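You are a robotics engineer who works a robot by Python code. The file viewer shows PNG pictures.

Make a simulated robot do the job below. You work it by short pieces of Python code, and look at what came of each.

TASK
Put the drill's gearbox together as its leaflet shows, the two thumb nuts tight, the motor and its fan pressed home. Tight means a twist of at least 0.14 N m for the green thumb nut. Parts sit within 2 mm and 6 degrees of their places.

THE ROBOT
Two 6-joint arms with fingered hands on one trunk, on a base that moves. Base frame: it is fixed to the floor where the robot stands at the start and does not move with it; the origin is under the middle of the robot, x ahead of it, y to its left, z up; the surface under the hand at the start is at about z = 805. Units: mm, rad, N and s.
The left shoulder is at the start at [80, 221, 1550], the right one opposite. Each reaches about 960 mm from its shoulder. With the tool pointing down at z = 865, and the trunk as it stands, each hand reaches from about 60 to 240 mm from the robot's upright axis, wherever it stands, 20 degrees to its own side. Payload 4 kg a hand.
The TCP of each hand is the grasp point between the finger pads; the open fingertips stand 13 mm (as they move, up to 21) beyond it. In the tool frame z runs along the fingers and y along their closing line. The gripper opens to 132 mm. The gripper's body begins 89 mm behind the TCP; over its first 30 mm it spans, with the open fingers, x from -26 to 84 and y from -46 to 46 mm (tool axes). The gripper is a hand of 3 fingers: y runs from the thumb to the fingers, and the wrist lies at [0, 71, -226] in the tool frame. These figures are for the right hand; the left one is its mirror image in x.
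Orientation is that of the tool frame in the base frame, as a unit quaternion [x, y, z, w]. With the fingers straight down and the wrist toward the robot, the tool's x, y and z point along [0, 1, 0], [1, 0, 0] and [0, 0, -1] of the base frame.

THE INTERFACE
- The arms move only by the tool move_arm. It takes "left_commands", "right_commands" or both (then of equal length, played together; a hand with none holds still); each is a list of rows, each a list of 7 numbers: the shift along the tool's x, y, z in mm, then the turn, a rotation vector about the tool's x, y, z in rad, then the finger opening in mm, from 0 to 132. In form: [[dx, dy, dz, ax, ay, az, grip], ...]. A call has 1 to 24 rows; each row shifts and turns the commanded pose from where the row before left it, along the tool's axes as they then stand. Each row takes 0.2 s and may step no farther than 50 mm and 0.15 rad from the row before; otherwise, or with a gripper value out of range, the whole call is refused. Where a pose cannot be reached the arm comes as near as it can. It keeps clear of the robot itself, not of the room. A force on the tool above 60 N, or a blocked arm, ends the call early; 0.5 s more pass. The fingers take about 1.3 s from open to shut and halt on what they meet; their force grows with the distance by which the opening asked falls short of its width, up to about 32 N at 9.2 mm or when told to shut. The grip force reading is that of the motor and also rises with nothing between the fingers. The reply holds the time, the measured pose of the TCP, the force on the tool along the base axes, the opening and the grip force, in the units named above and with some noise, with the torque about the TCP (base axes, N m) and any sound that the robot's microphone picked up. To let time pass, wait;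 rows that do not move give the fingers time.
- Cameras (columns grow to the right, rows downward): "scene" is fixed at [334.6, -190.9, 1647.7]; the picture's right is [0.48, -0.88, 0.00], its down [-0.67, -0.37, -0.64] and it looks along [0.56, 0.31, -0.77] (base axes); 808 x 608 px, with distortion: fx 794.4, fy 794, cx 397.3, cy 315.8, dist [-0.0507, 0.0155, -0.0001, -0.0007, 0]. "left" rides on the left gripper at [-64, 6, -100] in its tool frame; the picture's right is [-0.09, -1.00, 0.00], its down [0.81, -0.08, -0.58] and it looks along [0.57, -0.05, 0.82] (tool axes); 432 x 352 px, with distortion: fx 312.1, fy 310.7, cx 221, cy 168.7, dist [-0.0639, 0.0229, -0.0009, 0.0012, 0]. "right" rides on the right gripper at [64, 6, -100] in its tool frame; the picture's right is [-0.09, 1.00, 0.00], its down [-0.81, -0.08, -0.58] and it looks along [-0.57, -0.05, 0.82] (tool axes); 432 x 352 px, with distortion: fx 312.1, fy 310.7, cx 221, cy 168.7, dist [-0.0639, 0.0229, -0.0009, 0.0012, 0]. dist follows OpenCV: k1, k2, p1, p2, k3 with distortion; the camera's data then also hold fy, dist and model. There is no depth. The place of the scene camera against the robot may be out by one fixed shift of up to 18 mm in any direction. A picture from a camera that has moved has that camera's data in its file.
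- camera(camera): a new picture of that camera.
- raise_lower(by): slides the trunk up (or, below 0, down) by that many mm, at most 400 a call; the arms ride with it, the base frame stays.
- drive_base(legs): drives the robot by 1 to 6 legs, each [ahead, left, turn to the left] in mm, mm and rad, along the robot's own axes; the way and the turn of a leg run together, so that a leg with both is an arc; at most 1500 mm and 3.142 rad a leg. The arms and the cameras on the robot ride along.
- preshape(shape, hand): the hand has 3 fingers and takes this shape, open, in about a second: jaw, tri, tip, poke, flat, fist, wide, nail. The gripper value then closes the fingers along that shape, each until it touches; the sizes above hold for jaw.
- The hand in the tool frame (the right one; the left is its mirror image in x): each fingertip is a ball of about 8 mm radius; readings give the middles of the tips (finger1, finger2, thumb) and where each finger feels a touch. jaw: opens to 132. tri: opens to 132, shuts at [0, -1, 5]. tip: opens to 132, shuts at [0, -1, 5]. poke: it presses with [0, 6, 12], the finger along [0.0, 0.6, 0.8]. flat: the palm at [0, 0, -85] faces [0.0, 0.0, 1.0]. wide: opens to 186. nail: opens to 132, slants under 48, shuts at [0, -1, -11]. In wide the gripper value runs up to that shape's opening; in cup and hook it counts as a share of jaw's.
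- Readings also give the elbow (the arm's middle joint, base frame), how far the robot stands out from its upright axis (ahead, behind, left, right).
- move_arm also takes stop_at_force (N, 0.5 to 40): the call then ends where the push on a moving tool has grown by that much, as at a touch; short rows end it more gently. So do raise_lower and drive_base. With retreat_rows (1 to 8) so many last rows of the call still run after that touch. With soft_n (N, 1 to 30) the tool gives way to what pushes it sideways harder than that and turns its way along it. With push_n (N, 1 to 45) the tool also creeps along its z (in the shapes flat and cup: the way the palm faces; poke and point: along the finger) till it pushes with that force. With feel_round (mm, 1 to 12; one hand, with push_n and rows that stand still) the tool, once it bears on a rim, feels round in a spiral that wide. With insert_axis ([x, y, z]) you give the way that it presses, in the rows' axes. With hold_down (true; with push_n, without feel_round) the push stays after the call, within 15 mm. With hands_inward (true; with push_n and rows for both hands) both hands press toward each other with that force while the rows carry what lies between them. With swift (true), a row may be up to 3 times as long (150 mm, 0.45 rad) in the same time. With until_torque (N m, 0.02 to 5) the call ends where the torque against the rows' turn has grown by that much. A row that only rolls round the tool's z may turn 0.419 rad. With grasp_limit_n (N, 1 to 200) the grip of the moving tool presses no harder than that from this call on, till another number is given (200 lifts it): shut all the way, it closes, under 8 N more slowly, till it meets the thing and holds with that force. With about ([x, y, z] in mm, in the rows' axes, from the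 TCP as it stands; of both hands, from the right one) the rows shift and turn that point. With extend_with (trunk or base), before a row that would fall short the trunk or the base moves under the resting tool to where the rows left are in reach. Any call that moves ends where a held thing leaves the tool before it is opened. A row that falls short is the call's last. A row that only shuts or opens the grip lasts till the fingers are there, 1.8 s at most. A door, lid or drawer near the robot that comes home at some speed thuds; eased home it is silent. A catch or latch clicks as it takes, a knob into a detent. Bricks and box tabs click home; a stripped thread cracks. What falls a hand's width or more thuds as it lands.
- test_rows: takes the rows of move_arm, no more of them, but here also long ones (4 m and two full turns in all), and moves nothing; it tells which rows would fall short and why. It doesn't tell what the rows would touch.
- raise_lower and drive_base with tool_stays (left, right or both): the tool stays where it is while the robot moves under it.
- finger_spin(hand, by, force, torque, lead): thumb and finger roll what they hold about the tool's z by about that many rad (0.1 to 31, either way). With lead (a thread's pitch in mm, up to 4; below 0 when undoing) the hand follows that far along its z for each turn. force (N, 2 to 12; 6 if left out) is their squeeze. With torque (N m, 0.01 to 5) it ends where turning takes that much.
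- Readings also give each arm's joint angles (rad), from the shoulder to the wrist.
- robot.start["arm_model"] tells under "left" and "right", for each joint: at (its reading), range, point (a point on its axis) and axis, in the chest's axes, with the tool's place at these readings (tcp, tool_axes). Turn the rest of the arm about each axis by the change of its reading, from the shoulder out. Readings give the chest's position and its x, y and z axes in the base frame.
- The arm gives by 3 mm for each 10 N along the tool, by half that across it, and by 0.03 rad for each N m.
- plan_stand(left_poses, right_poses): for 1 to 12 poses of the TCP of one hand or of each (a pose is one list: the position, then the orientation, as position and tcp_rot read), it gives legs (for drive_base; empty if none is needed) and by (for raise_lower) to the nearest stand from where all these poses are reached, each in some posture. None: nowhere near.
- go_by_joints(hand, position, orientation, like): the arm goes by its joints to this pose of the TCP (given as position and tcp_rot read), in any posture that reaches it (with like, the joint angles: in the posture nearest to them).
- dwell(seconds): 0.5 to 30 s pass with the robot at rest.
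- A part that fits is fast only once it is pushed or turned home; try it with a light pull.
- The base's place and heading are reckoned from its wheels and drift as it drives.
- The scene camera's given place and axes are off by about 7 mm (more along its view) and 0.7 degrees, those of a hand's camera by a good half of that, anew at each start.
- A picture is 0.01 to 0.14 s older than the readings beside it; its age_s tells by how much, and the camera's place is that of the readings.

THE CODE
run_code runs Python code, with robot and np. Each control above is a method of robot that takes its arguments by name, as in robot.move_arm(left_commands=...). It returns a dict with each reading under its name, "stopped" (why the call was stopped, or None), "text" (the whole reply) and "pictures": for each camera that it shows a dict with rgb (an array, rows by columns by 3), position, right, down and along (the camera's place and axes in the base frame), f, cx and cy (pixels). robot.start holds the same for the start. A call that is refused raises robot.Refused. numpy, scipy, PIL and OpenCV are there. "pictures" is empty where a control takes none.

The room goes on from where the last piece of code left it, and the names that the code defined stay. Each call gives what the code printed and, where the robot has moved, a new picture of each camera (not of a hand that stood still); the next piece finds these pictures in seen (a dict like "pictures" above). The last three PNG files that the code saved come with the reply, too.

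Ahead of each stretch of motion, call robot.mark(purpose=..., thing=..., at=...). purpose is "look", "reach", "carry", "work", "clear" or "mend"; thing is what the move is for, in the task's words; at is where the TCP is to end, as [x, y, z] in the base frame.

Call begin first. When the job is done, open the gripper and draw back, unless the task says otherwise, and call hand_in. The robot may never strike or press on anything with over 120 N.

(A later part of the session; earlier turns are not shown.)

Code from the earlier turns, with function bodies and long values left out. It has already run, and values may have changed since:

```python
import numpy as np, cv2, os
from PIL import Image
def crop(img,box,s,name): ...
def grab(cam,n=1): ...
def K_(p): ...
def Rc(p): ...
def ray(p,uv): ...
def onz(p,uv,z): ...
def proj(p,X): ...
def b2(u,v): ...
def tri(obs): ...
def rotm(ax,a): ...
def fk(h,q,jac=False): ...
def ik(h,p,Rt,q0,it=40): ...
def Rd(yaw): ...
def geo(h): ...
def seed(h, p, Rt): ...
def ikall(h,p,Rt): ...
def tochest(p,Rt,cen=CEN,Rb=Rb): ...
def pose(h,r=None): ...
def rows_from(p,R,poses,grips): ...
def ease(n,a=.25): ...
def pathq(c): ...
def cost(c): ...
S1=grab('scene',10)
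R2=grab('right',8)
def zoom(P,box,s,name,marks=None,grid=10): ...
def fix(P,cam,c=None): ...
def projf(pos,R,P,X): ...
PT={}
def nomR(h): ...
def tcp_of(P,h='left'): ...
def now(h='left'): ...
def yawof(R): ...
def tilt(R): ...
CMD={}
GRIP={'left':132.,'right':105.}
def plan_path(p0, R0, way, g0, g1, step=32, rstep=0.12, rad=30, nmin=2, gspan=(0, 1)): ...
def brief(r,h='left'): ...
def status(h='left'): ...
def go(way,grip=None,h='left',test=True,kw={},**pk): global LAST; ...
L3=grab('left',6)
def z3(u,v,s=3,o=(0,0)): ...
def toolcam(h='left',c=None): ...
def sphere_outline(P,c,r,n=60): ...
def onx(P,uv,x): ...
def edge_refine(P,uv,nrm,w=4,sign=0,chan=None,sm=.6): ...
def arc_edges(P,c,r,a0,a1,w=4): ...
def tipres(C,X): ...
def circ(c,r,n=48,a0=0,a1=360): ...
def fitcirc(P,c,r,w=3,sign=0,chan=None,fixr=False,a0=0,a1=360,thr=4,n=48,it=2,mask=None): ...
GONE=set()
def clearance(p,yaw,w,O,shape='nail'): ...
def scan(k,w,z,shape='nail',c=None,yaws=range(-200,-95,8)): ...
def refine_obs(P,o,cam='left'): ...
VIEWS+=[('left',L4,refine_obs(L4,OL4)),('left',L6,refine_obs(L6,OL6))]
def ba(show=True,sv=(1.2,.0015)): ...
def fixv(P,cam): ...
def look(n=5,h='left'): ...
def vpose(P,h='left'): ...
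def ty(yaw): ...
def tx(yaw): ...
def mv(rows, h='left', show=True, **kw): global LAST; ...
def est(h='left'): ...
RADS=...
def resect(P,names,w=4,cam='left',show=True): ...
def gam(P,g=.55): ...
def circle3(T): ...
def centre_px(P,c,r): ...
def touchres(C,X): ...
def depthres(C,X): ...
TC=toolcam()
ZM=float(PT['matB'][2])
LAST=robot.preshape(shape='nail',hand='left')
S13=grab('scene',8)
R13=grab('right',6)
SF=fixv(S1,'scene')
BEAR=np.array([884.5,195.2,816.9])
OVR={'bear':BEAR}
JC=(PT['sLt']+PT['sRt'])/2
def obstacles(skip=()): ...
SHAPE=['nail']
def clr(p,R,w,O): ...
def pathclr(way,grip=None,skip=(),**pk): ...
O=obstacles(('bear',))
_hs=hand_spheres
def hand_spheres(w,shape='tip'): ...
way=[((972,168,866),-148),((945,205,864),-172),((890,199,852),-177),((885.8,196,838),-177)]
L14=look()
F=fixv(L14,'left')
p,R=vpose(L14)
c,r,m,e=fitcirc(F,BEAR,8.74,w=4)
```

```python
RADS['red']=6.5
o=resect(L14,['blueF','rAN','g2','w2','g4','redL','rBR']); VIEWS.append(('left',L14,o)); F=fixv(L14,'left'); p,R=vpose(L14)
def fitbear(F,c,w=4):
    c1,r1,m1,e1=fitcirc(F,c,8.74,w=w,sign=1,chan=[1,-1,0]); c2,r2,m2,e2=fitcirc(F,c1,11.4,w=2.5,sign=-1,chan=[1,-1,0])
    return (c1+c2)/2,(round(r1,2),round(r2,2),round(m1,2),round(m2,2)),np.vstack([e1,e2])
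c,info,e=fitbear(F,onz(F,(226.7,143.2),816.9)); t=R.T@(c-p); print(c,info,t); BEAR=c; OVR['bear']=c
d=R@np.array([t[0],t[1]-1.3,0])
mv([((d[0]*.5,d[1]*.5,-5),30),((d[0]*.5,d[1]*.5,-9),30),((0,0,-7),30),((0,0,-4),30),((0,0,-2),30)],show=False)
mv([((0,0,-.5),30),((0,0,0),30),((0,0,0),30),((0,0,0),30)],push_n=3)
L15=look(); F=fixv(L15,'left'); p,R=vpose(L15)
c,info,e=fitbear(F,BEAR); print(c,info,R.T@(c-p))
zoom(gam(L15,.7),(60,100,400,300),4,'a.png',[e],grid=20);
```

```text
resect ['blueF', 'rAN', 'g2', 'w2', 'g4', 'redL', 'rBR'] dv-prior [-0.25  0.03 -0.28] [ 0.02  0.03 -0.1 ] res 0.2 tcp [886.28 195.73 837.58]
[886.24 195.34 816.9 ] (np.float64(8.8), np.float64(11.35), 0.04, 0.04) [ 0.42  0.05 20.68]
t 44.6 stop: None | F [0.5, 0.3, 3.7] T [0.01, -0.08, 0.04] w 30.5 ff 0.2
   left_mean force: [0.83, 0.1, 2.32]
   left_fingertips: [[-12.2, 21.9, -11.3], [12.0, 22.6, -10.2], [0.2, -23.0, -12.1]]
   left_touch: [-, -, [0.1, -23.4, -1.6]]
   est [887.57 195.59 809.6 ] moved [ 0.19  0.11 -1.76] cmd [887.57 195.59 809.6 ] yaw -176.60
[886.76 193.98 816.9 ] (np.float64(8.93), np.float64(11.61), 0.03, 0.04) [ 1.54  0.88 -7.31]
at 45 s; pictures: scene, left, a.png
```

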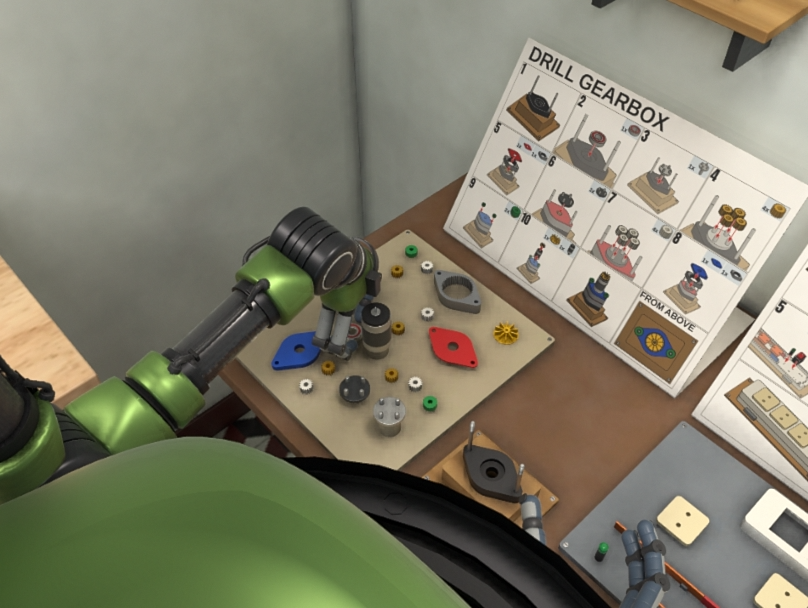

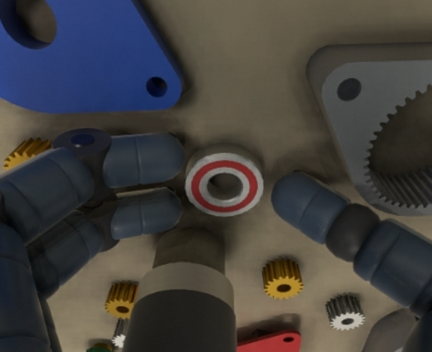

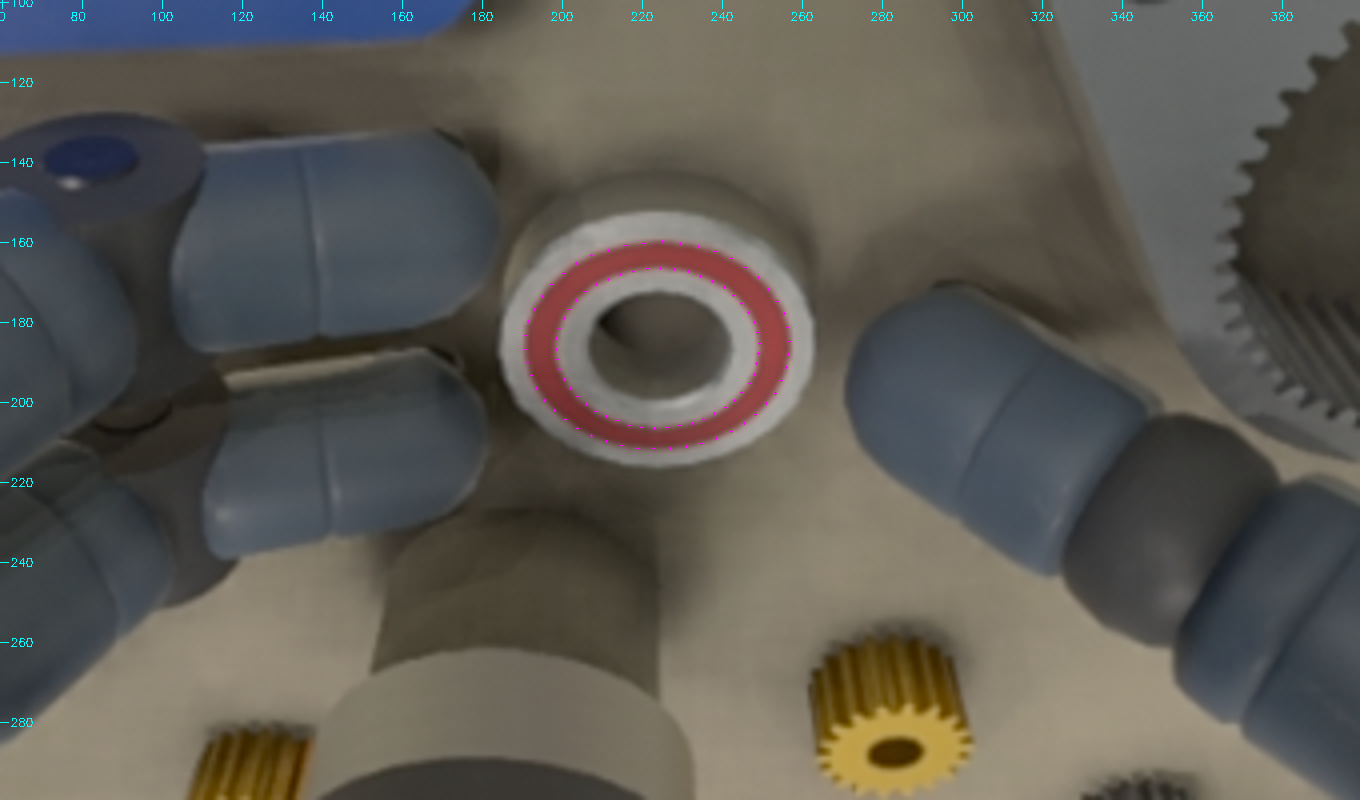

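```python
mv([((0,0,0),0),((0,0,0),0),((0,0,0),0)],push_n=3,grasp_limit_n=5)
L16=look(); o=resect(L16,['blueF','rAN','g2','w2']); F=fixv(L16,'left'); p,R=vpose(L16)
c,info,e=fitbear(F,BEAR); print(c,info,R.T@(c-p))
zoom(gam(L16,.7),(120,120,330,260),6,'a.png',[proj(TC,t) for t in LAST['left_touch'] if t is not None],grid=20); print(LAST['left_touch'])
```

```text
t 46.0 stop: None | F [1.1, 0.3, 2.6] T [0.0, 0.01, 0.0] w 20.9 ff 5.5
   left_mean force: [0.44, -0.1, 2.27]
   left_fingertips: [[-11.9, 18.3, -11.4], [12.4, 17.4, -11.8], [-0.3, -19.1, -13.2]]
   left_touch: [[-7.5, 12.0, -6.4], [8.3, 12.0, -7.7], [-0.6, -14.3, -7.8]]
   est [886.99 195.33 807.8 ] moved [-0.58 -0.26 -1.8 ] cmd [886.99 195.33 807.8 ] yaw -176.64
resect ['blueF', 'rAN', 'g2', 'w2'] dv-prior [-0.05  0.34 -0.61] [ 0.02  0.01 -0.05] res 0.16 tcp [886.94 195.67 807.19]
[885.73 195.37 816.9 ] (np.float64(8.74), np.float64(11.36), 0.03, 0.03) [ 0.21  1.2  -9.71]
[[-7.5, 12.0, -6.4], [8.3, 12.0, -7.7], [-0.6, -14.3, -7.8]]
at 46 s; pictures: scene, left, a.png
```

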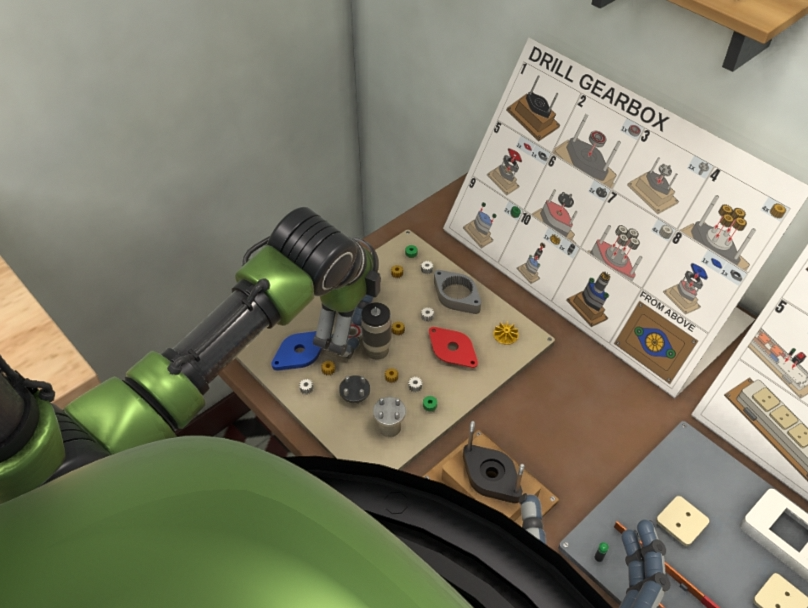

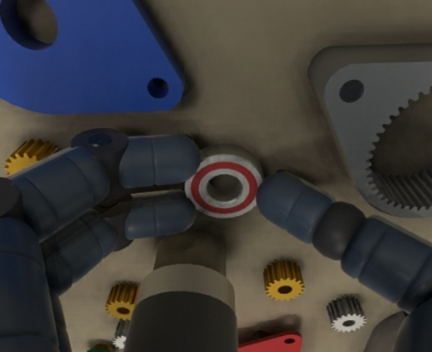

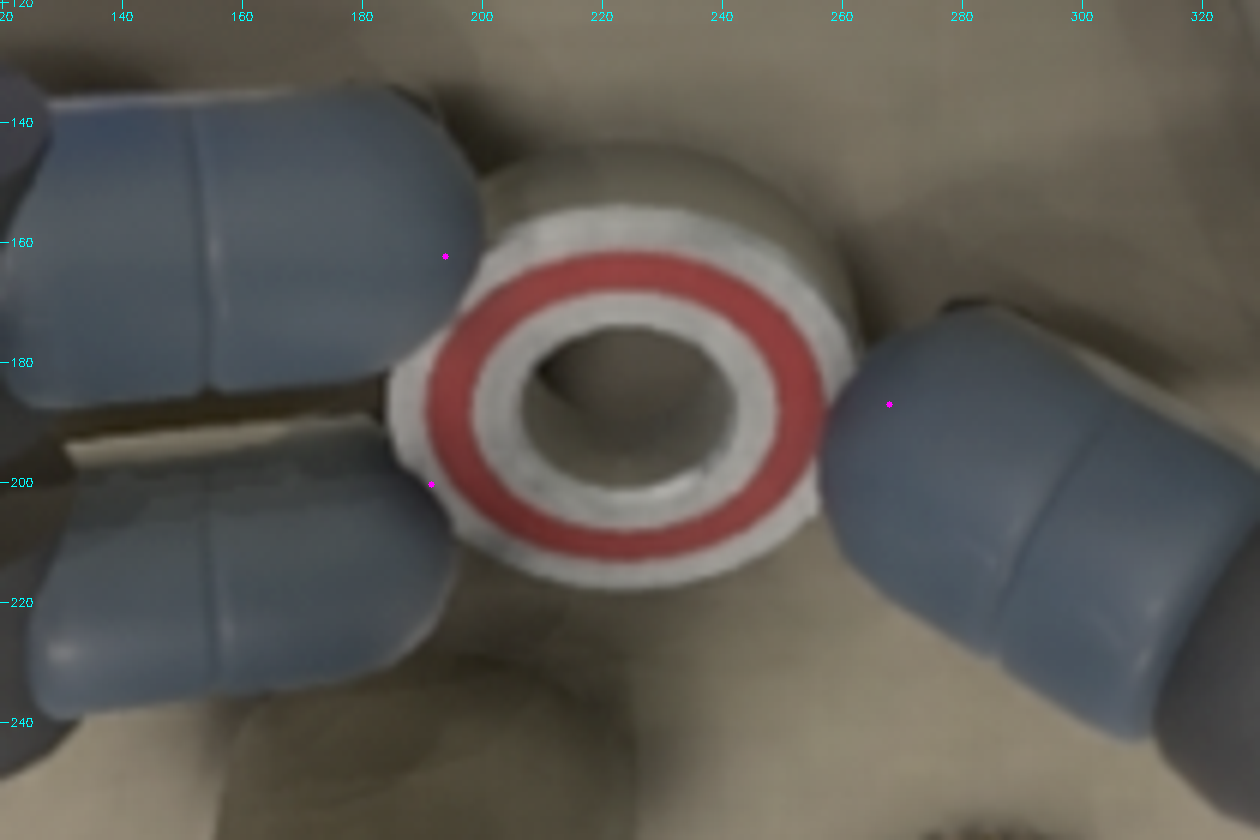

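```python
robot.mark(purpose='carry',thing='bearing',at=[765,-61.6,850])
BT0=R.T@(c-p)
mv([((0,0,8),0),((0,0,8),0),((0,0,8),0)])
L17=look(); c,info,e=fitbear(dict(TC,rgb=L17['rgb']),BT0); print('bear in tool',c,info,BT0)
zoom(gam(L17,.7),(120,120,330,260),6,'a.png',[e],grid=20);
```

```text
t 47.2 stop: stopped in row 3 (left hand): the held thing left the tool; the commanded pose is now the measured one | F [0.9, 0.3, 0.3] T [-0.01, -0.01, 0.04] w 5.5 ff 0.2
   left_fingertips: [[-12.8, 10.8, -11.1], [12.3, 10.8, -10.4], [-0.7, -11.8, -12.2]]
   stopped in row 3 (left hand): the held thing left the tool; the commanded pose is now the measured one
   est [885.87 195.17 821.29] moved [-1.11 -0.16 13.49] cmd [885.87 195.17 821.29] yaw -176.56
Traceback (most recent call last):
  File "code38", line 5, in fitbear
    c1,r1,m1,e1=fitcirc(F,c,8.74,w=w,sign=1,chan=[1,-1,0]); c2,r2,m2,e2=fitcirc(F,c1,11.4,w=2.5,sign=-1,chan=[1,-1,0])
                ~~~~~~~^^^^^^^^^^^^^^^^^^^^^^^^^^^^^^^^^^^
  File "code18", line 22, in fitcirc
    e=e[ok]; X=onz(P,e,c[2])
               ~~~^^^^^^^^^^
  File "code2", line 19, in onz
    d=ray(p,uv); o=np.array(p['position']); t=(z-o[2])/d[:,2]
  File "code2", line 15, in ray
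    x=cv2.undistortPoints(np.array(uv,float).reshape(-1,1,2),K_(p),np.array(p['dist'],float)).reshape(-1,2)
      ~~~~~~~~~~~~~~~~~~~^^^^^^^^^^^^^^^^^^^^^^^^^^^^^^^^^^^^^^^^^^^^^^^^^^^^^^^^^^^^^^^^^^^^
cv2.error: OpenCV(4.12.0) /io/opencv/modules/calib3d/src/undistort.dispatch.cpp:347: error: (-215:Assertion failed) CV_IS_MAT(_src) && CV_IS_MAT(_dst) && (_src->rows == 1 || _src->cols == 1) && (_dst->rows == 1 || _dst->cols == 1) && _src->cols + _src->rows - 1 == _dst->rows + _dst->cols - 1 && (CV_MAT_TYPE(_src->type) == CV_32FC2 || CV_MAT_TYPE(_src->type) == CV_64FC2) && (CV_MAT_TYPE(_dst->type) == CV_32FC2 || CV_MAT_TYPE(_dst->type) == CV_64FC2) in function 'cvUndistortPointsInternal'
at 47 s; pictures: scene, left
```

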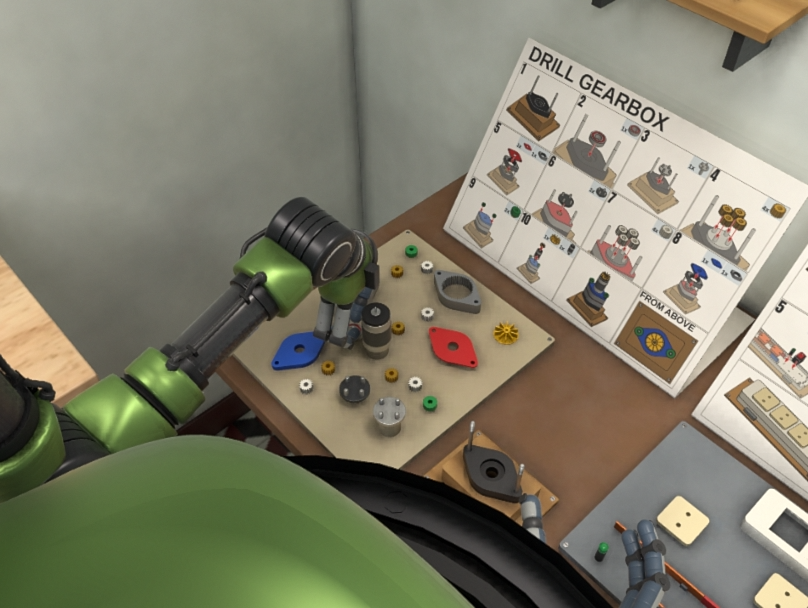

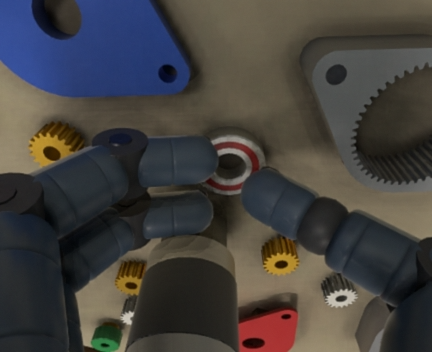

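```python
o=resect(L17,['blueF','rAN','g2','w2','g3']); F=fixv(L17,'left'); p,R=vpose(L17)
c,r,m,e=fitcirc(F,onz(F,(232,165),816.9),8.74,w=3,sign=1,chan=[1,-1,0],fixr=True); print(c,m,len(e)); BEAR=c; OVR['bear']=c
RF=fixv(R2,'right'); SF=fixv(S1,'scene')
u=(PT['matB']-PT['matA']); u/=np.linalg.norm(u); nL=np.array([-u[1],u[0],0])
print('left edge normal',nL,np.degrees(np.arctan2(nL[1],nL[0])),'screw line',PT['matA']@nL)
F3=fixv(L3,'left'); print('edge from L3',[round(float(onz(F3,z3(*q),ZM)@nL),1) for q in ((1100,120),(1130,320),(1160,510))])
a=zoom(R2,(110,235,190,300),10,None); b=zoom(L3,(330,0,432,200),3.25,None)
Image.fromarray(np.hstack([a,b])).save('a.png')
def height_of(P,uv_top,uv_bot,ztop):
    X=onz(P,uv_top,ztop); zs=np.linspace(ztop-15,ztop,151); d=[np.linalg.norm(proj(P,[X[0],X[1],z])-uv_bot) for z in zs]; return ztop-zs[np.argmin(d)],min(d)
print('mat thick',height_of(RF,(137.2,282),(141,286),ZM),height_of(RF,(288.3,93.5),(292,99),ZM))
for k in ('blueF','rAN'): print(k,PT[k])
F=fixv(L14,'left'); print(fitcirc(F,PT['blueF'],7,w=4,a0=-80,a1=40)[:3],fitcirc(F,PT['rAN'],7,w=4,a0=100,a1=220)[:3])
```

```text
resect ['blueF', 'rAN', 'g2', 'w2', 'g3'] dv-prior [0.42 0.89 0.46] [ 0.02  0.04 -0.08] res 0.47 tcp [886.29 196.06 821.75]
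[887.22 195.27 816.9 ] 0.0479570151304074 31
left edge normal [0.32 0.95 0.  ] 71.11004482469625 screw line 564.3526749656025
edge from L3 [570.5, 569.8, 570.0]
mat thick (np.float64(7.2999999999999545), np.float64(1.0001500927973754)) (np.float64(10.899999999999977), np.float64(0.5967547965952539))
blueF [861.67 227.9  816.38]
rAN [910.77 238.79 826.88]
(array([861.74, 227.93, 816.38]), np.float64(6.9098070740571975), 0.030741075428197817) (array([910.7 , 238.8 , 826.88]), np.float64(6.900235018044743), 0.034316788394182396)
at 47 s; pictures: a.png
```

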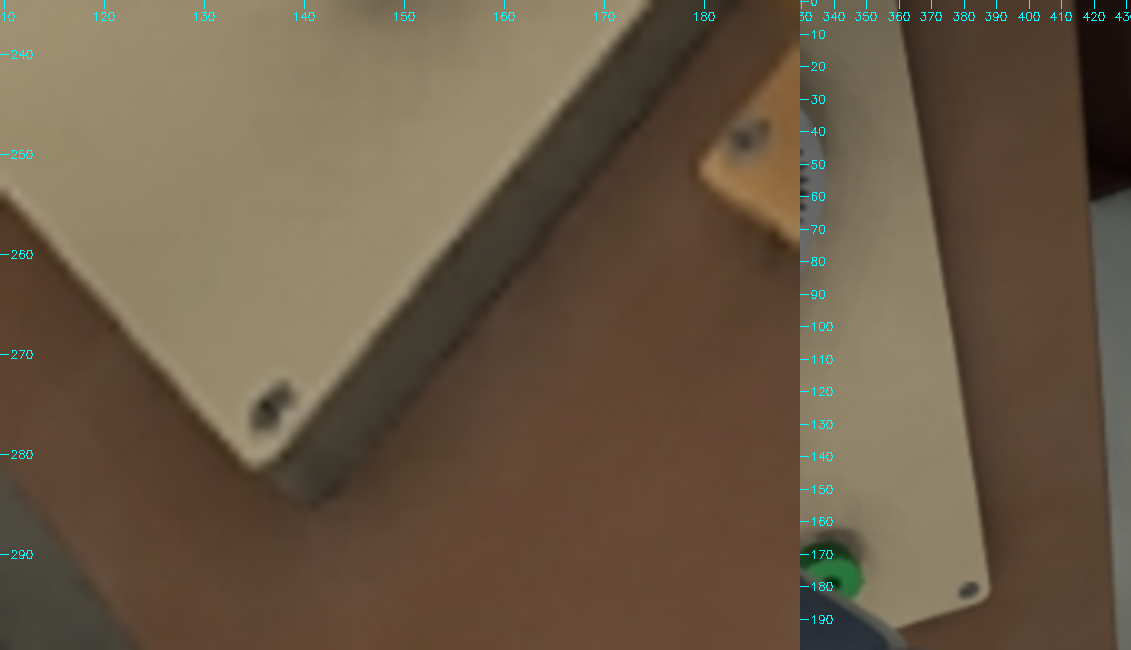

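```python
robot.mark(purpose='mend',thing='bearing',at=[833,192,836])
GRIP['left']=5; SHAPE[0]='tip'
def Rp(yaw,pitch): return Rd(yaw)@rotm((1,0,0),np.radians(pitch))
R1_=Rp(-177,-7); th=np.array([0,-55.5,4.3])
pT=np.array([BEAR[0],BEAR[1],816.9+10.5+12])-R1_@th; print(pT)
p0=CMD['left'][0]
way=[(p0+[0,0,38],Rd(-177)),(pT+[12,0,14],R1_),(pT,R1_)]
P,gs=plan_path(*CMD['left'],way,5,90,step=13,rad=12,gspan=(.4,.62)); O=obstacles(('bear',)); print([(int(g),)+clr(p,R,g,O) for (p,R),g in zip(P,gs)])
go(way,grip=90,step=13,rad=12,gspan=(.4,.62),kw=dict(grasp_limit_n=200))
L18=look(); F=fixv(L18,'left'); p,R=vpose(L18)
c,r,m,e=fitcirc(F,BEAR,8.74,w=3,sign=1,chan=[1,-1,0],fixr=True); print(c,m,len(e),'thumb',p+R@L18['tips'][2])
zoom(L18,(0,0,432,352),3,'a.png',[e]+[proj(F,PT[k]) for k in PT],grid=20);
```

```text
[832.73 192.41 850.43]
[(5, 5.9, 'motor'), (5, 5.9, 'motor'), (5, 5.9, 'motor'), (5, 6.1, 'motor'), (43, 19.8, 'motor'), (90, 22.3, 'ringA'), (90, 24.7, 'motor'), (90, 19.9, 'motor'), (90, 18.4, 'motor'), (90, 18.0, 'motor')]
t 49.8 stop: None | F [-0.2, 0.6, 0.2] T [0.01, 0.01, 0.0] w 89.2 ff 0.1
   left_fingertips: [[-11.7, 52.1, 5.4], [12.1, 54.0, 5.0], [-0.4, -53.8, 3.6]]
tcp [833.22 191.12 850.19] yaw -176.65 tilt [-6.8  -0.48] | cmd [832.73 192.41 850.43] -177.00
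[886.64 194.72 816.9 ] 0.03211833098483119 37 thumb [886.54 195.3  840.72]
at 50 s; pictures: scene, left, a.png
```

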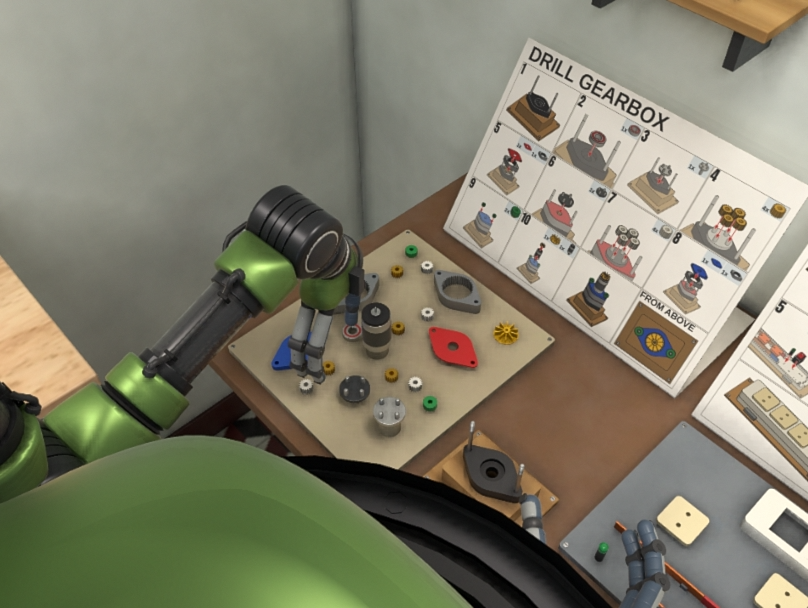

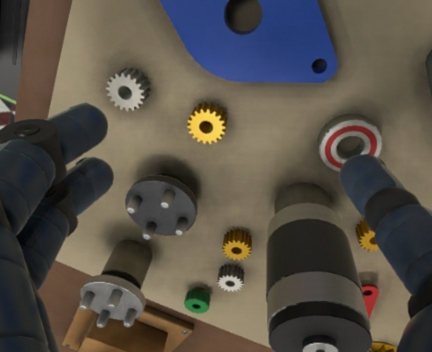

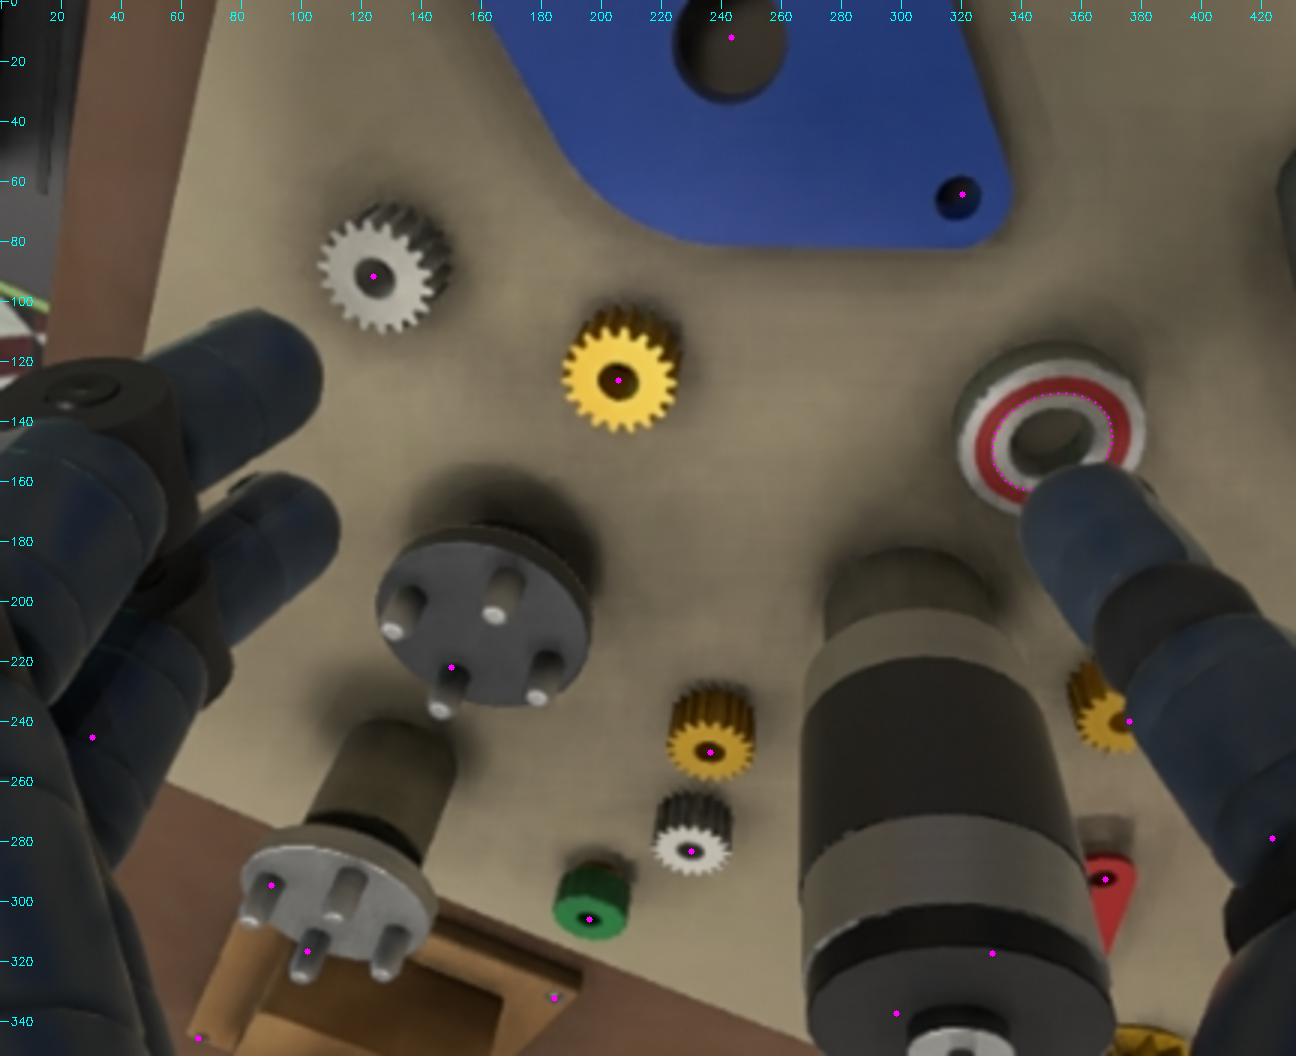

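```python
mv([((-.5,-.2,-5),90),((-.5,-.2,-5),90),((0,0,-2),90)],show=False)
mv([((0,0,-.5),90),((0,0,0),90),((0,0,0),90),((0,0,0),90),((0,0,0),90)],push_n=2)
L19=look(); F=fixv(L19,'left'); p,R=vpose(L19)
print('thumb',p+R@L19['tips'][2],[None if t is None else p+R@np.array(t) for t in LAST['left_touch']])
zoom(gam(L19,.7),(280,100,432,240),6,'a.png');
```

```text
t 52.1 stop: None | F [-0.9, -0.2, 0.7] T [0.02, -0.02, 0.0] w 89.1 ff 0.0
   left_mean force: [-0.12, -0.02, 0.8]
   left_fingertips: [[-11.7, 52.1, 5.4], [12.1, 54.0, 5.0], [-0.4, -53.8, 3.6]]
   left_touch: [-, -, [-1.4, -57.5, 12.0]]
   est [832.1  192.11 835.39] moved [-1.53  0.32 -3.41] cmd [832.1  192.11 835.39] yaw -176.65
thumb [884.96 195.6  825.35] [None, None, array([887.56, 196.74, 816.56])]
at 52 s; pictures: scene, left, a.png
```

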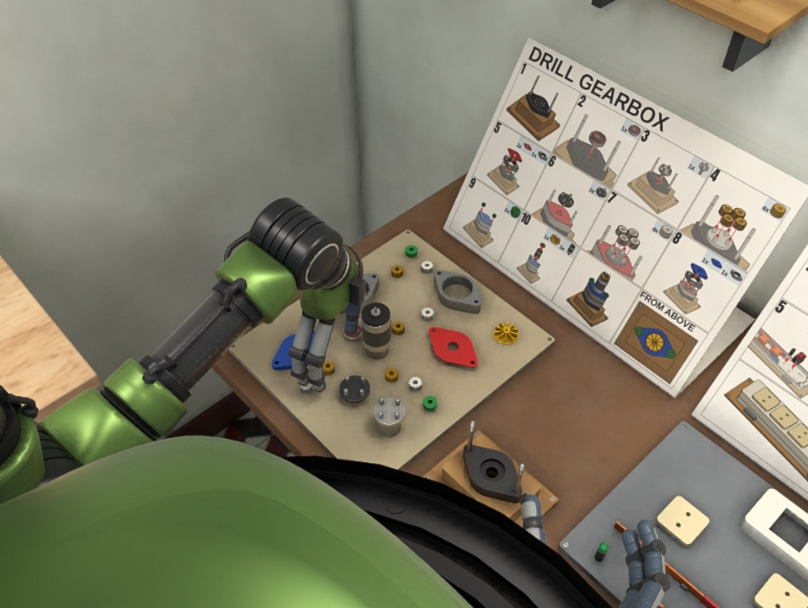

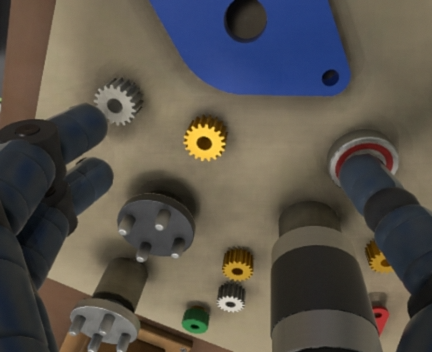

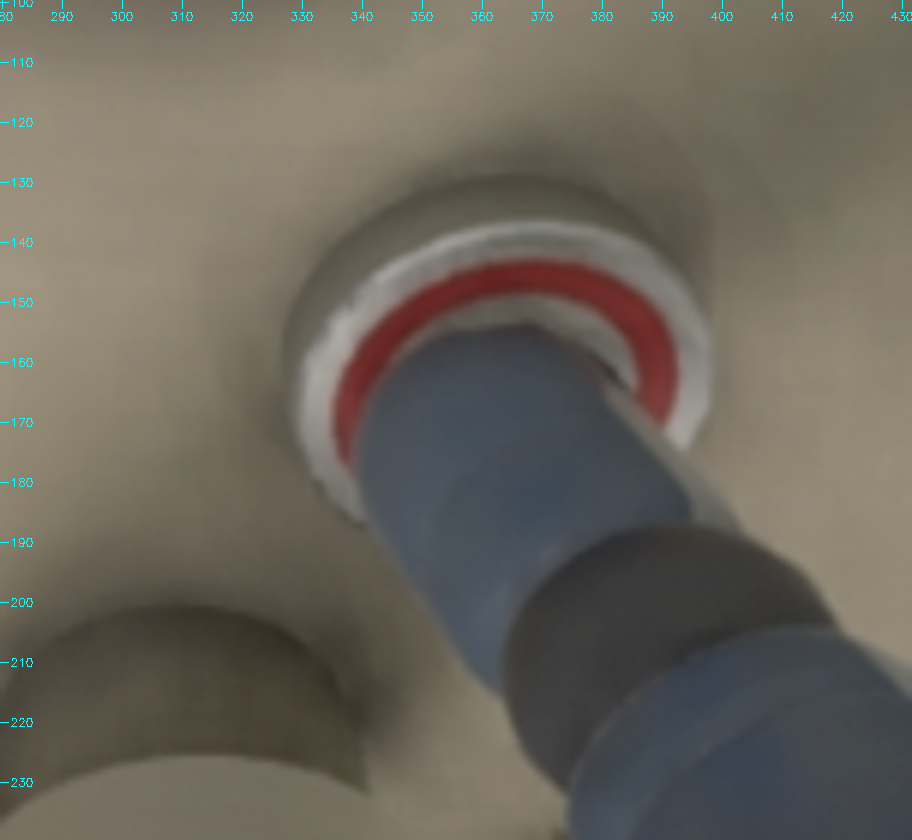

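```python
robot.mark(purpose='mend',thing='bearing',at=[829,284,835])
mv([((0,d*-0+d,0),90) if False else ((-d*.025,d,0),90) for d in (2,4,6,7,7,6,4,2)],push_n=2)
L20=look(); o=resect(L20,['blueF','g3','w3','g4']); F=fixv(L20,'left'); p,R=vpose(L20)
c,r,m,e=fitcirc(F,p+R@np.array([-.5,-56,12.]),11.4,w=4,sign=-1,chan=[1,-1,0],fixr=True); print(c,m,len(e))
zoom(gam(L20,.7),(250,60,432,260),5,'a.png',[e]);
```

```text
t 54.2 stop: None | F [0.6, -0.8, 2.5] T [-0.01, -0.13, -0.06] w 89.2 ff 0.0
   left_fingertips: [[-11.7, 52.1, 5.4], [12.1, 54.0, 5.0], [-0.4, -53.8, 3.6]]
   left_touch: [-, -, [-0.9, -55.4, 11.0]]
   est [831.18 228.77 835.92] moved [-0.91 36.65  0.52] cmd [831.18 228.77 835.92] yaw -176.61
resect ['blueF', 'w3', 'g4', 'g3'] dv-prior [-0.01  0.62 -0.94] [ 0.03  0.01 -0.02] res 0.31 tcp [831.17 229.38 834.98]
[887.42 232.19 816.54] 0.0455521965063479 29
at 54 s; pictures: scene, left, a.png
```

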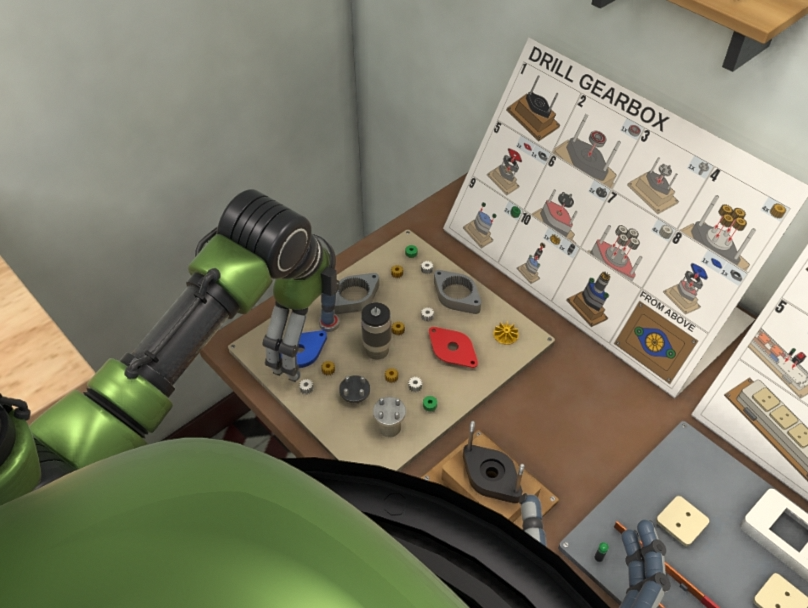

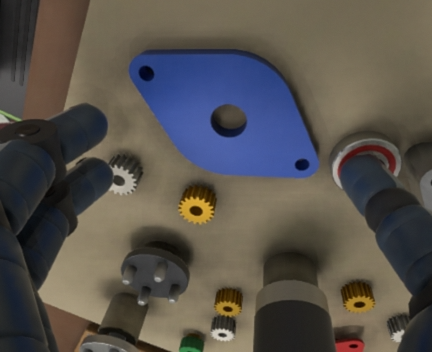

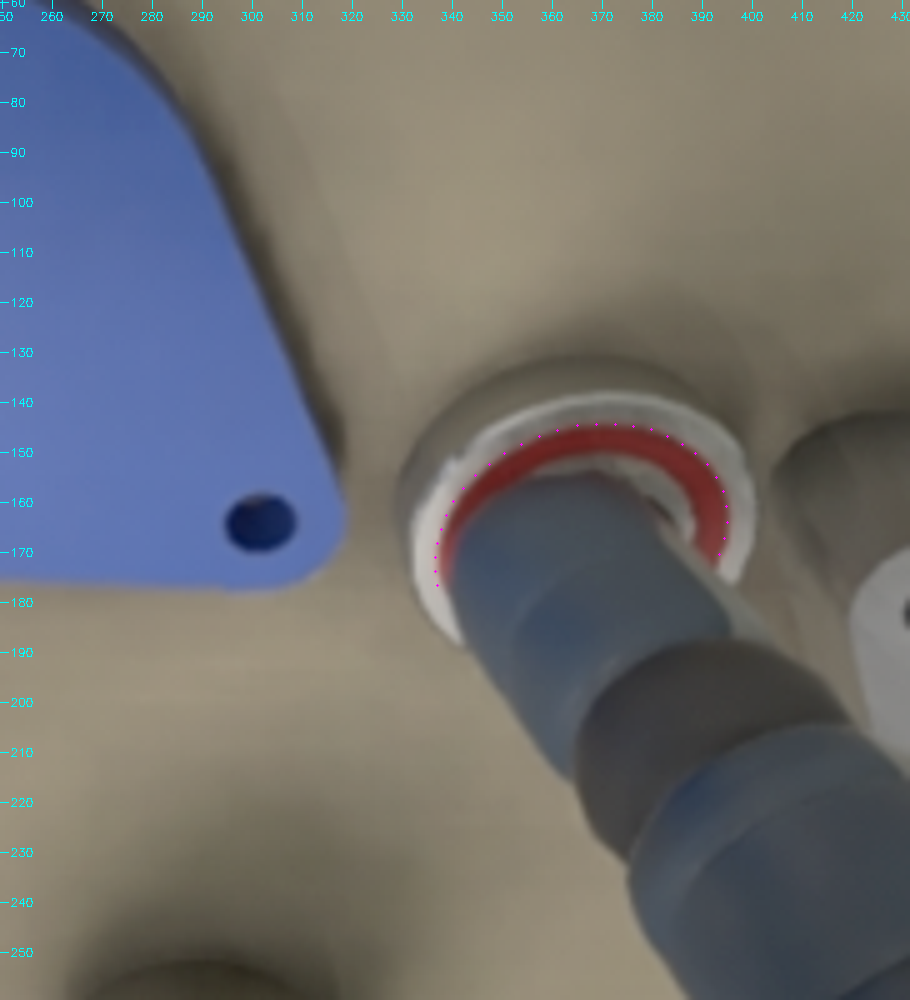

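```python
mv([((dx,d,0),90) for dx,d in ((-.5,3),(-.8,6),(-.6,9),(0,10),(0,10),(0,8),(0,6),(0,3))],push_n=2)
L21=look(); o=resect(L21,['blueF','blueN','g3']); F=fixv(L21,'left'); p,R=vpose(L21)
c,r,m,e=fitcirc(F,np.r_[(p+R@np.array([-.5,-56,12.]))[:2],816.9],11.4,w=4,sign=-1,chan=[1,-1,0],fixr=True); print(c,m,len(e),c@nL); BEAR=c; OVR['bear']=c
zoom(gam(L21,.7),(220,60,432,260),5,'a.png',[e]);
```

```text
t 55.3 stop: None | F [0.4, -0.6, 1.9] T [0.02, -0.12, -0.01] w 89.1 ff 0.1
   left_fingertips: [[-11.7, 52.1, 5.4], [12.1, 54.0, 5.0], [-0.4, -53.8, 3.6]]
   left_touch: [-, -, [-1.1, -56.4, 11.1]]
   left hand out of reach, approached as far as the arm can: row 3 (row 3: joint 6 at its end (1 is at the shoulder); short by 0.0 mm and 0.0 rad)
   est [829.91 245.45 835.19] moved [-1.27 16.68 -0.73] cmd [829.91 245.45 835.19] yaw -176.16
resect ['blueF', 'blueN', 'g3'] dv-prior [-0.78  0.92  0.31] [-0.    0.   -0.01] res 0.1 tcp [829.13 246.36 835.5 ]
[885.12 249.62 816.9 ] 0.04526495946306319 29 522.7335354772666
at 55 s; pictures: scene, left, a.png
```

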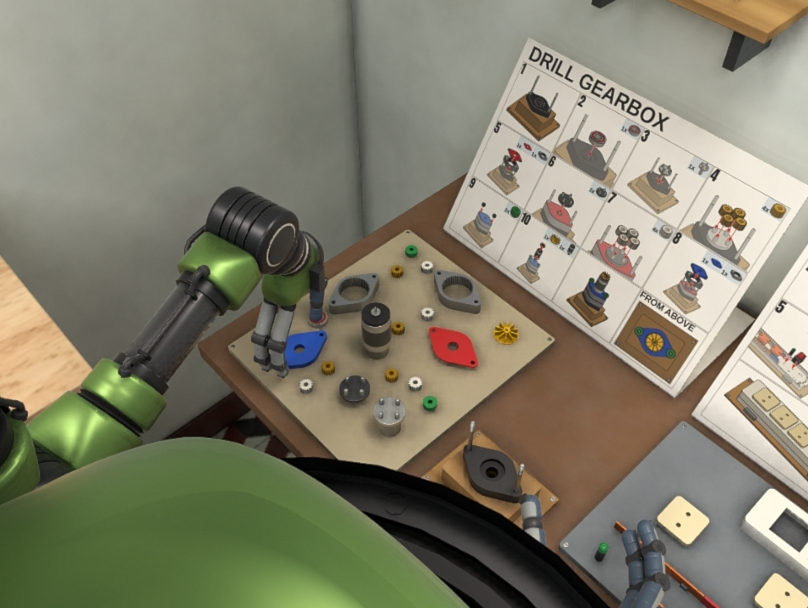

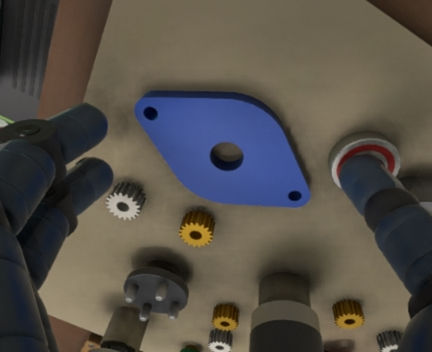

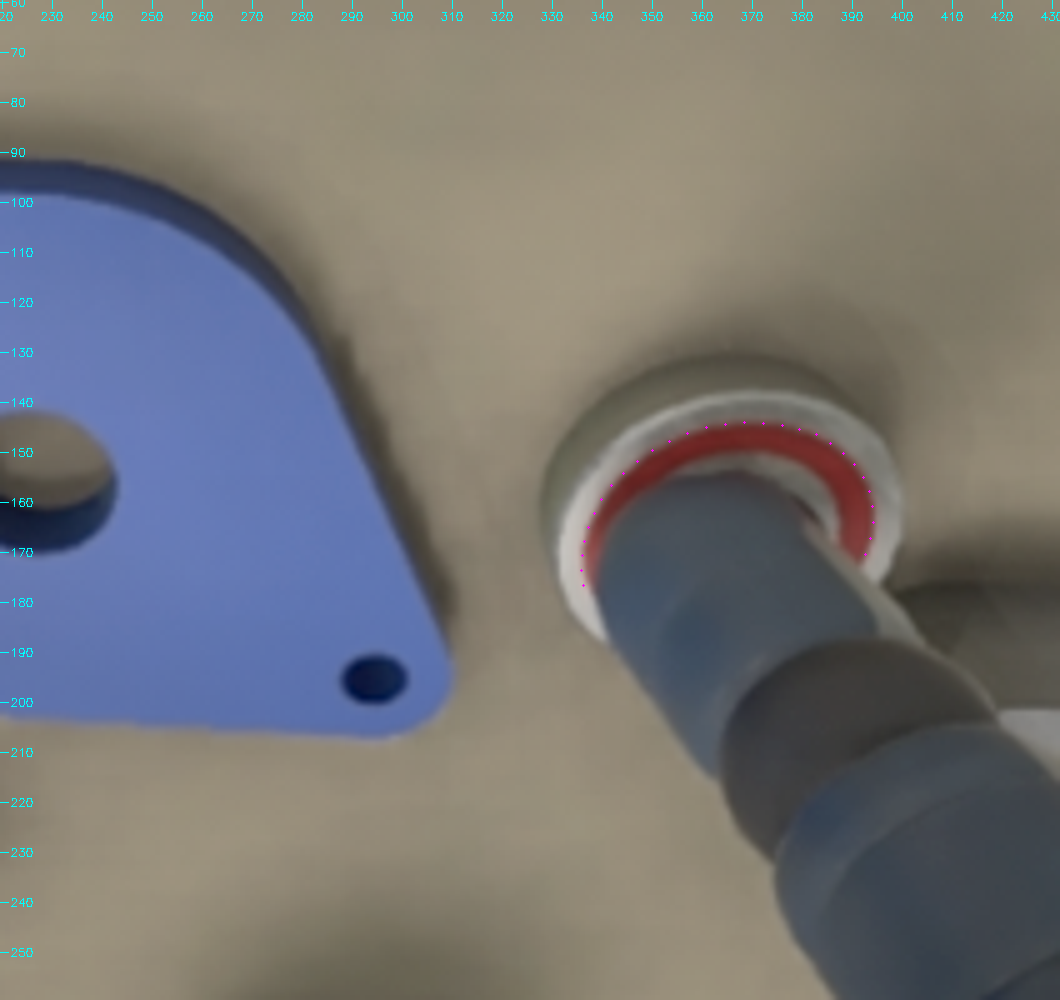

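```python
def mvp(P,G,h='left',show=True,test=False,**kw):
    global LAST
    G=[G]*len(P) if np.ndim(G)==0 else G; rows=rows_from(*CMD[h],P,G); before=est(h)
    if test:
        t=robot.test_rows(**{h+'_commands':rows})['text']
        if 'every row is in reach' not in t: print(t); raise RuntimeError('not in reach')
    LAST=robot.move_arm(**{h+'_commands':rows},**kw); GRIP[h]=float(G[-1])
    bad=LAST['stopped'] or 'out of reach' in LAST['text']
    CMD[h]=(est(h),now(h)[1]) if bad else (est(h),P[-1][1]) if ('push_n' in kw or 'soft_n' in kw) else P[-1]
    if show: brief(LAST,h); R=now(h)[1]; print('   est',est(h),'moved',est(h)-before,'cmd',CMD[h][0],'yaw %.2f'%yawof(R),'tilt',tilt(R))
    return LAST
CMD['left']=(est(),Rp(-176.4,-7))
p0,R0_=CMD['left']; pb=np.array([-.5,-56,12.]); b0=p0+R0_@pb; d=np.array([0,(558.3-BEAR@nL)/nL[1],0]); print(d)
P=[]
for s in ease(10):
    R=rotm((0,0,1),np.radians(52*s))@R0_; P.append((b0+d*s-R@pb,R))
O=obstacles(('bear',)); print([clr(p,R,90,O) for p,R in P])
mvp(P,90,test=True,push_n=2)
L22=look(); o=resect(L22,['rAN','rAF','blueF']); F=fixv(L22,'left'); p,R=vpose(L22)
c,r,m,e=fitcirc(F,np.r_[(p+R@pb)[:2],816.9],11.4,w=4,sign=-1,chan=[1,-1,0],fixr=True); print(c,m,len(e),c@nL); BEAR=c; OVR['bear']=c
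zoom(gam(L22,.7),(220,60,432,260),5,'a.png',[e]);
```

```text
[ 0.   37.59  0.  ]
[(12.7, 'ringA'), (14.2, 'ringA'), (11.4, 'w3'), (10.5, 'w3'), (11.2, 'w3'), (12.7, 'g3'), (10.3, 'g3'), (10.3, 'g3'), (10.3, 'g3'), (10.8, 'g3')]
t 57.9 stop: None | F [0.7, 0.1, 3.1] T [0.11, -0.07, -0.02] w 89.2 ff 0.1
   left_fingertips: [[-11.7, 52.1, 5.4], [12.1, 54.0, 5.0], [-0.4, -53.8, 3.6]]
   left_touch: [-, -, [-1.2, -57.4, 11.1]]
   est [853.1  242.13 834.84] moved [23.19 -3.32 -0.35] cmd [853.1  242.13 834.84] yaw -124.75 tilt [-3.94 -5.35]
resect ['rAN', 'rAF', 'blueF'] dv-prior [-0.61  0.26 -0.26] [ 0.01 -0.01 -0.07] res 0.41 tcp [852.49 242.38 834.58]
[884.6  288.26 816.9 ] 0.06080975198819871 30 559.1250511603906
at 58 s; pictures: scene, left, a.png
```

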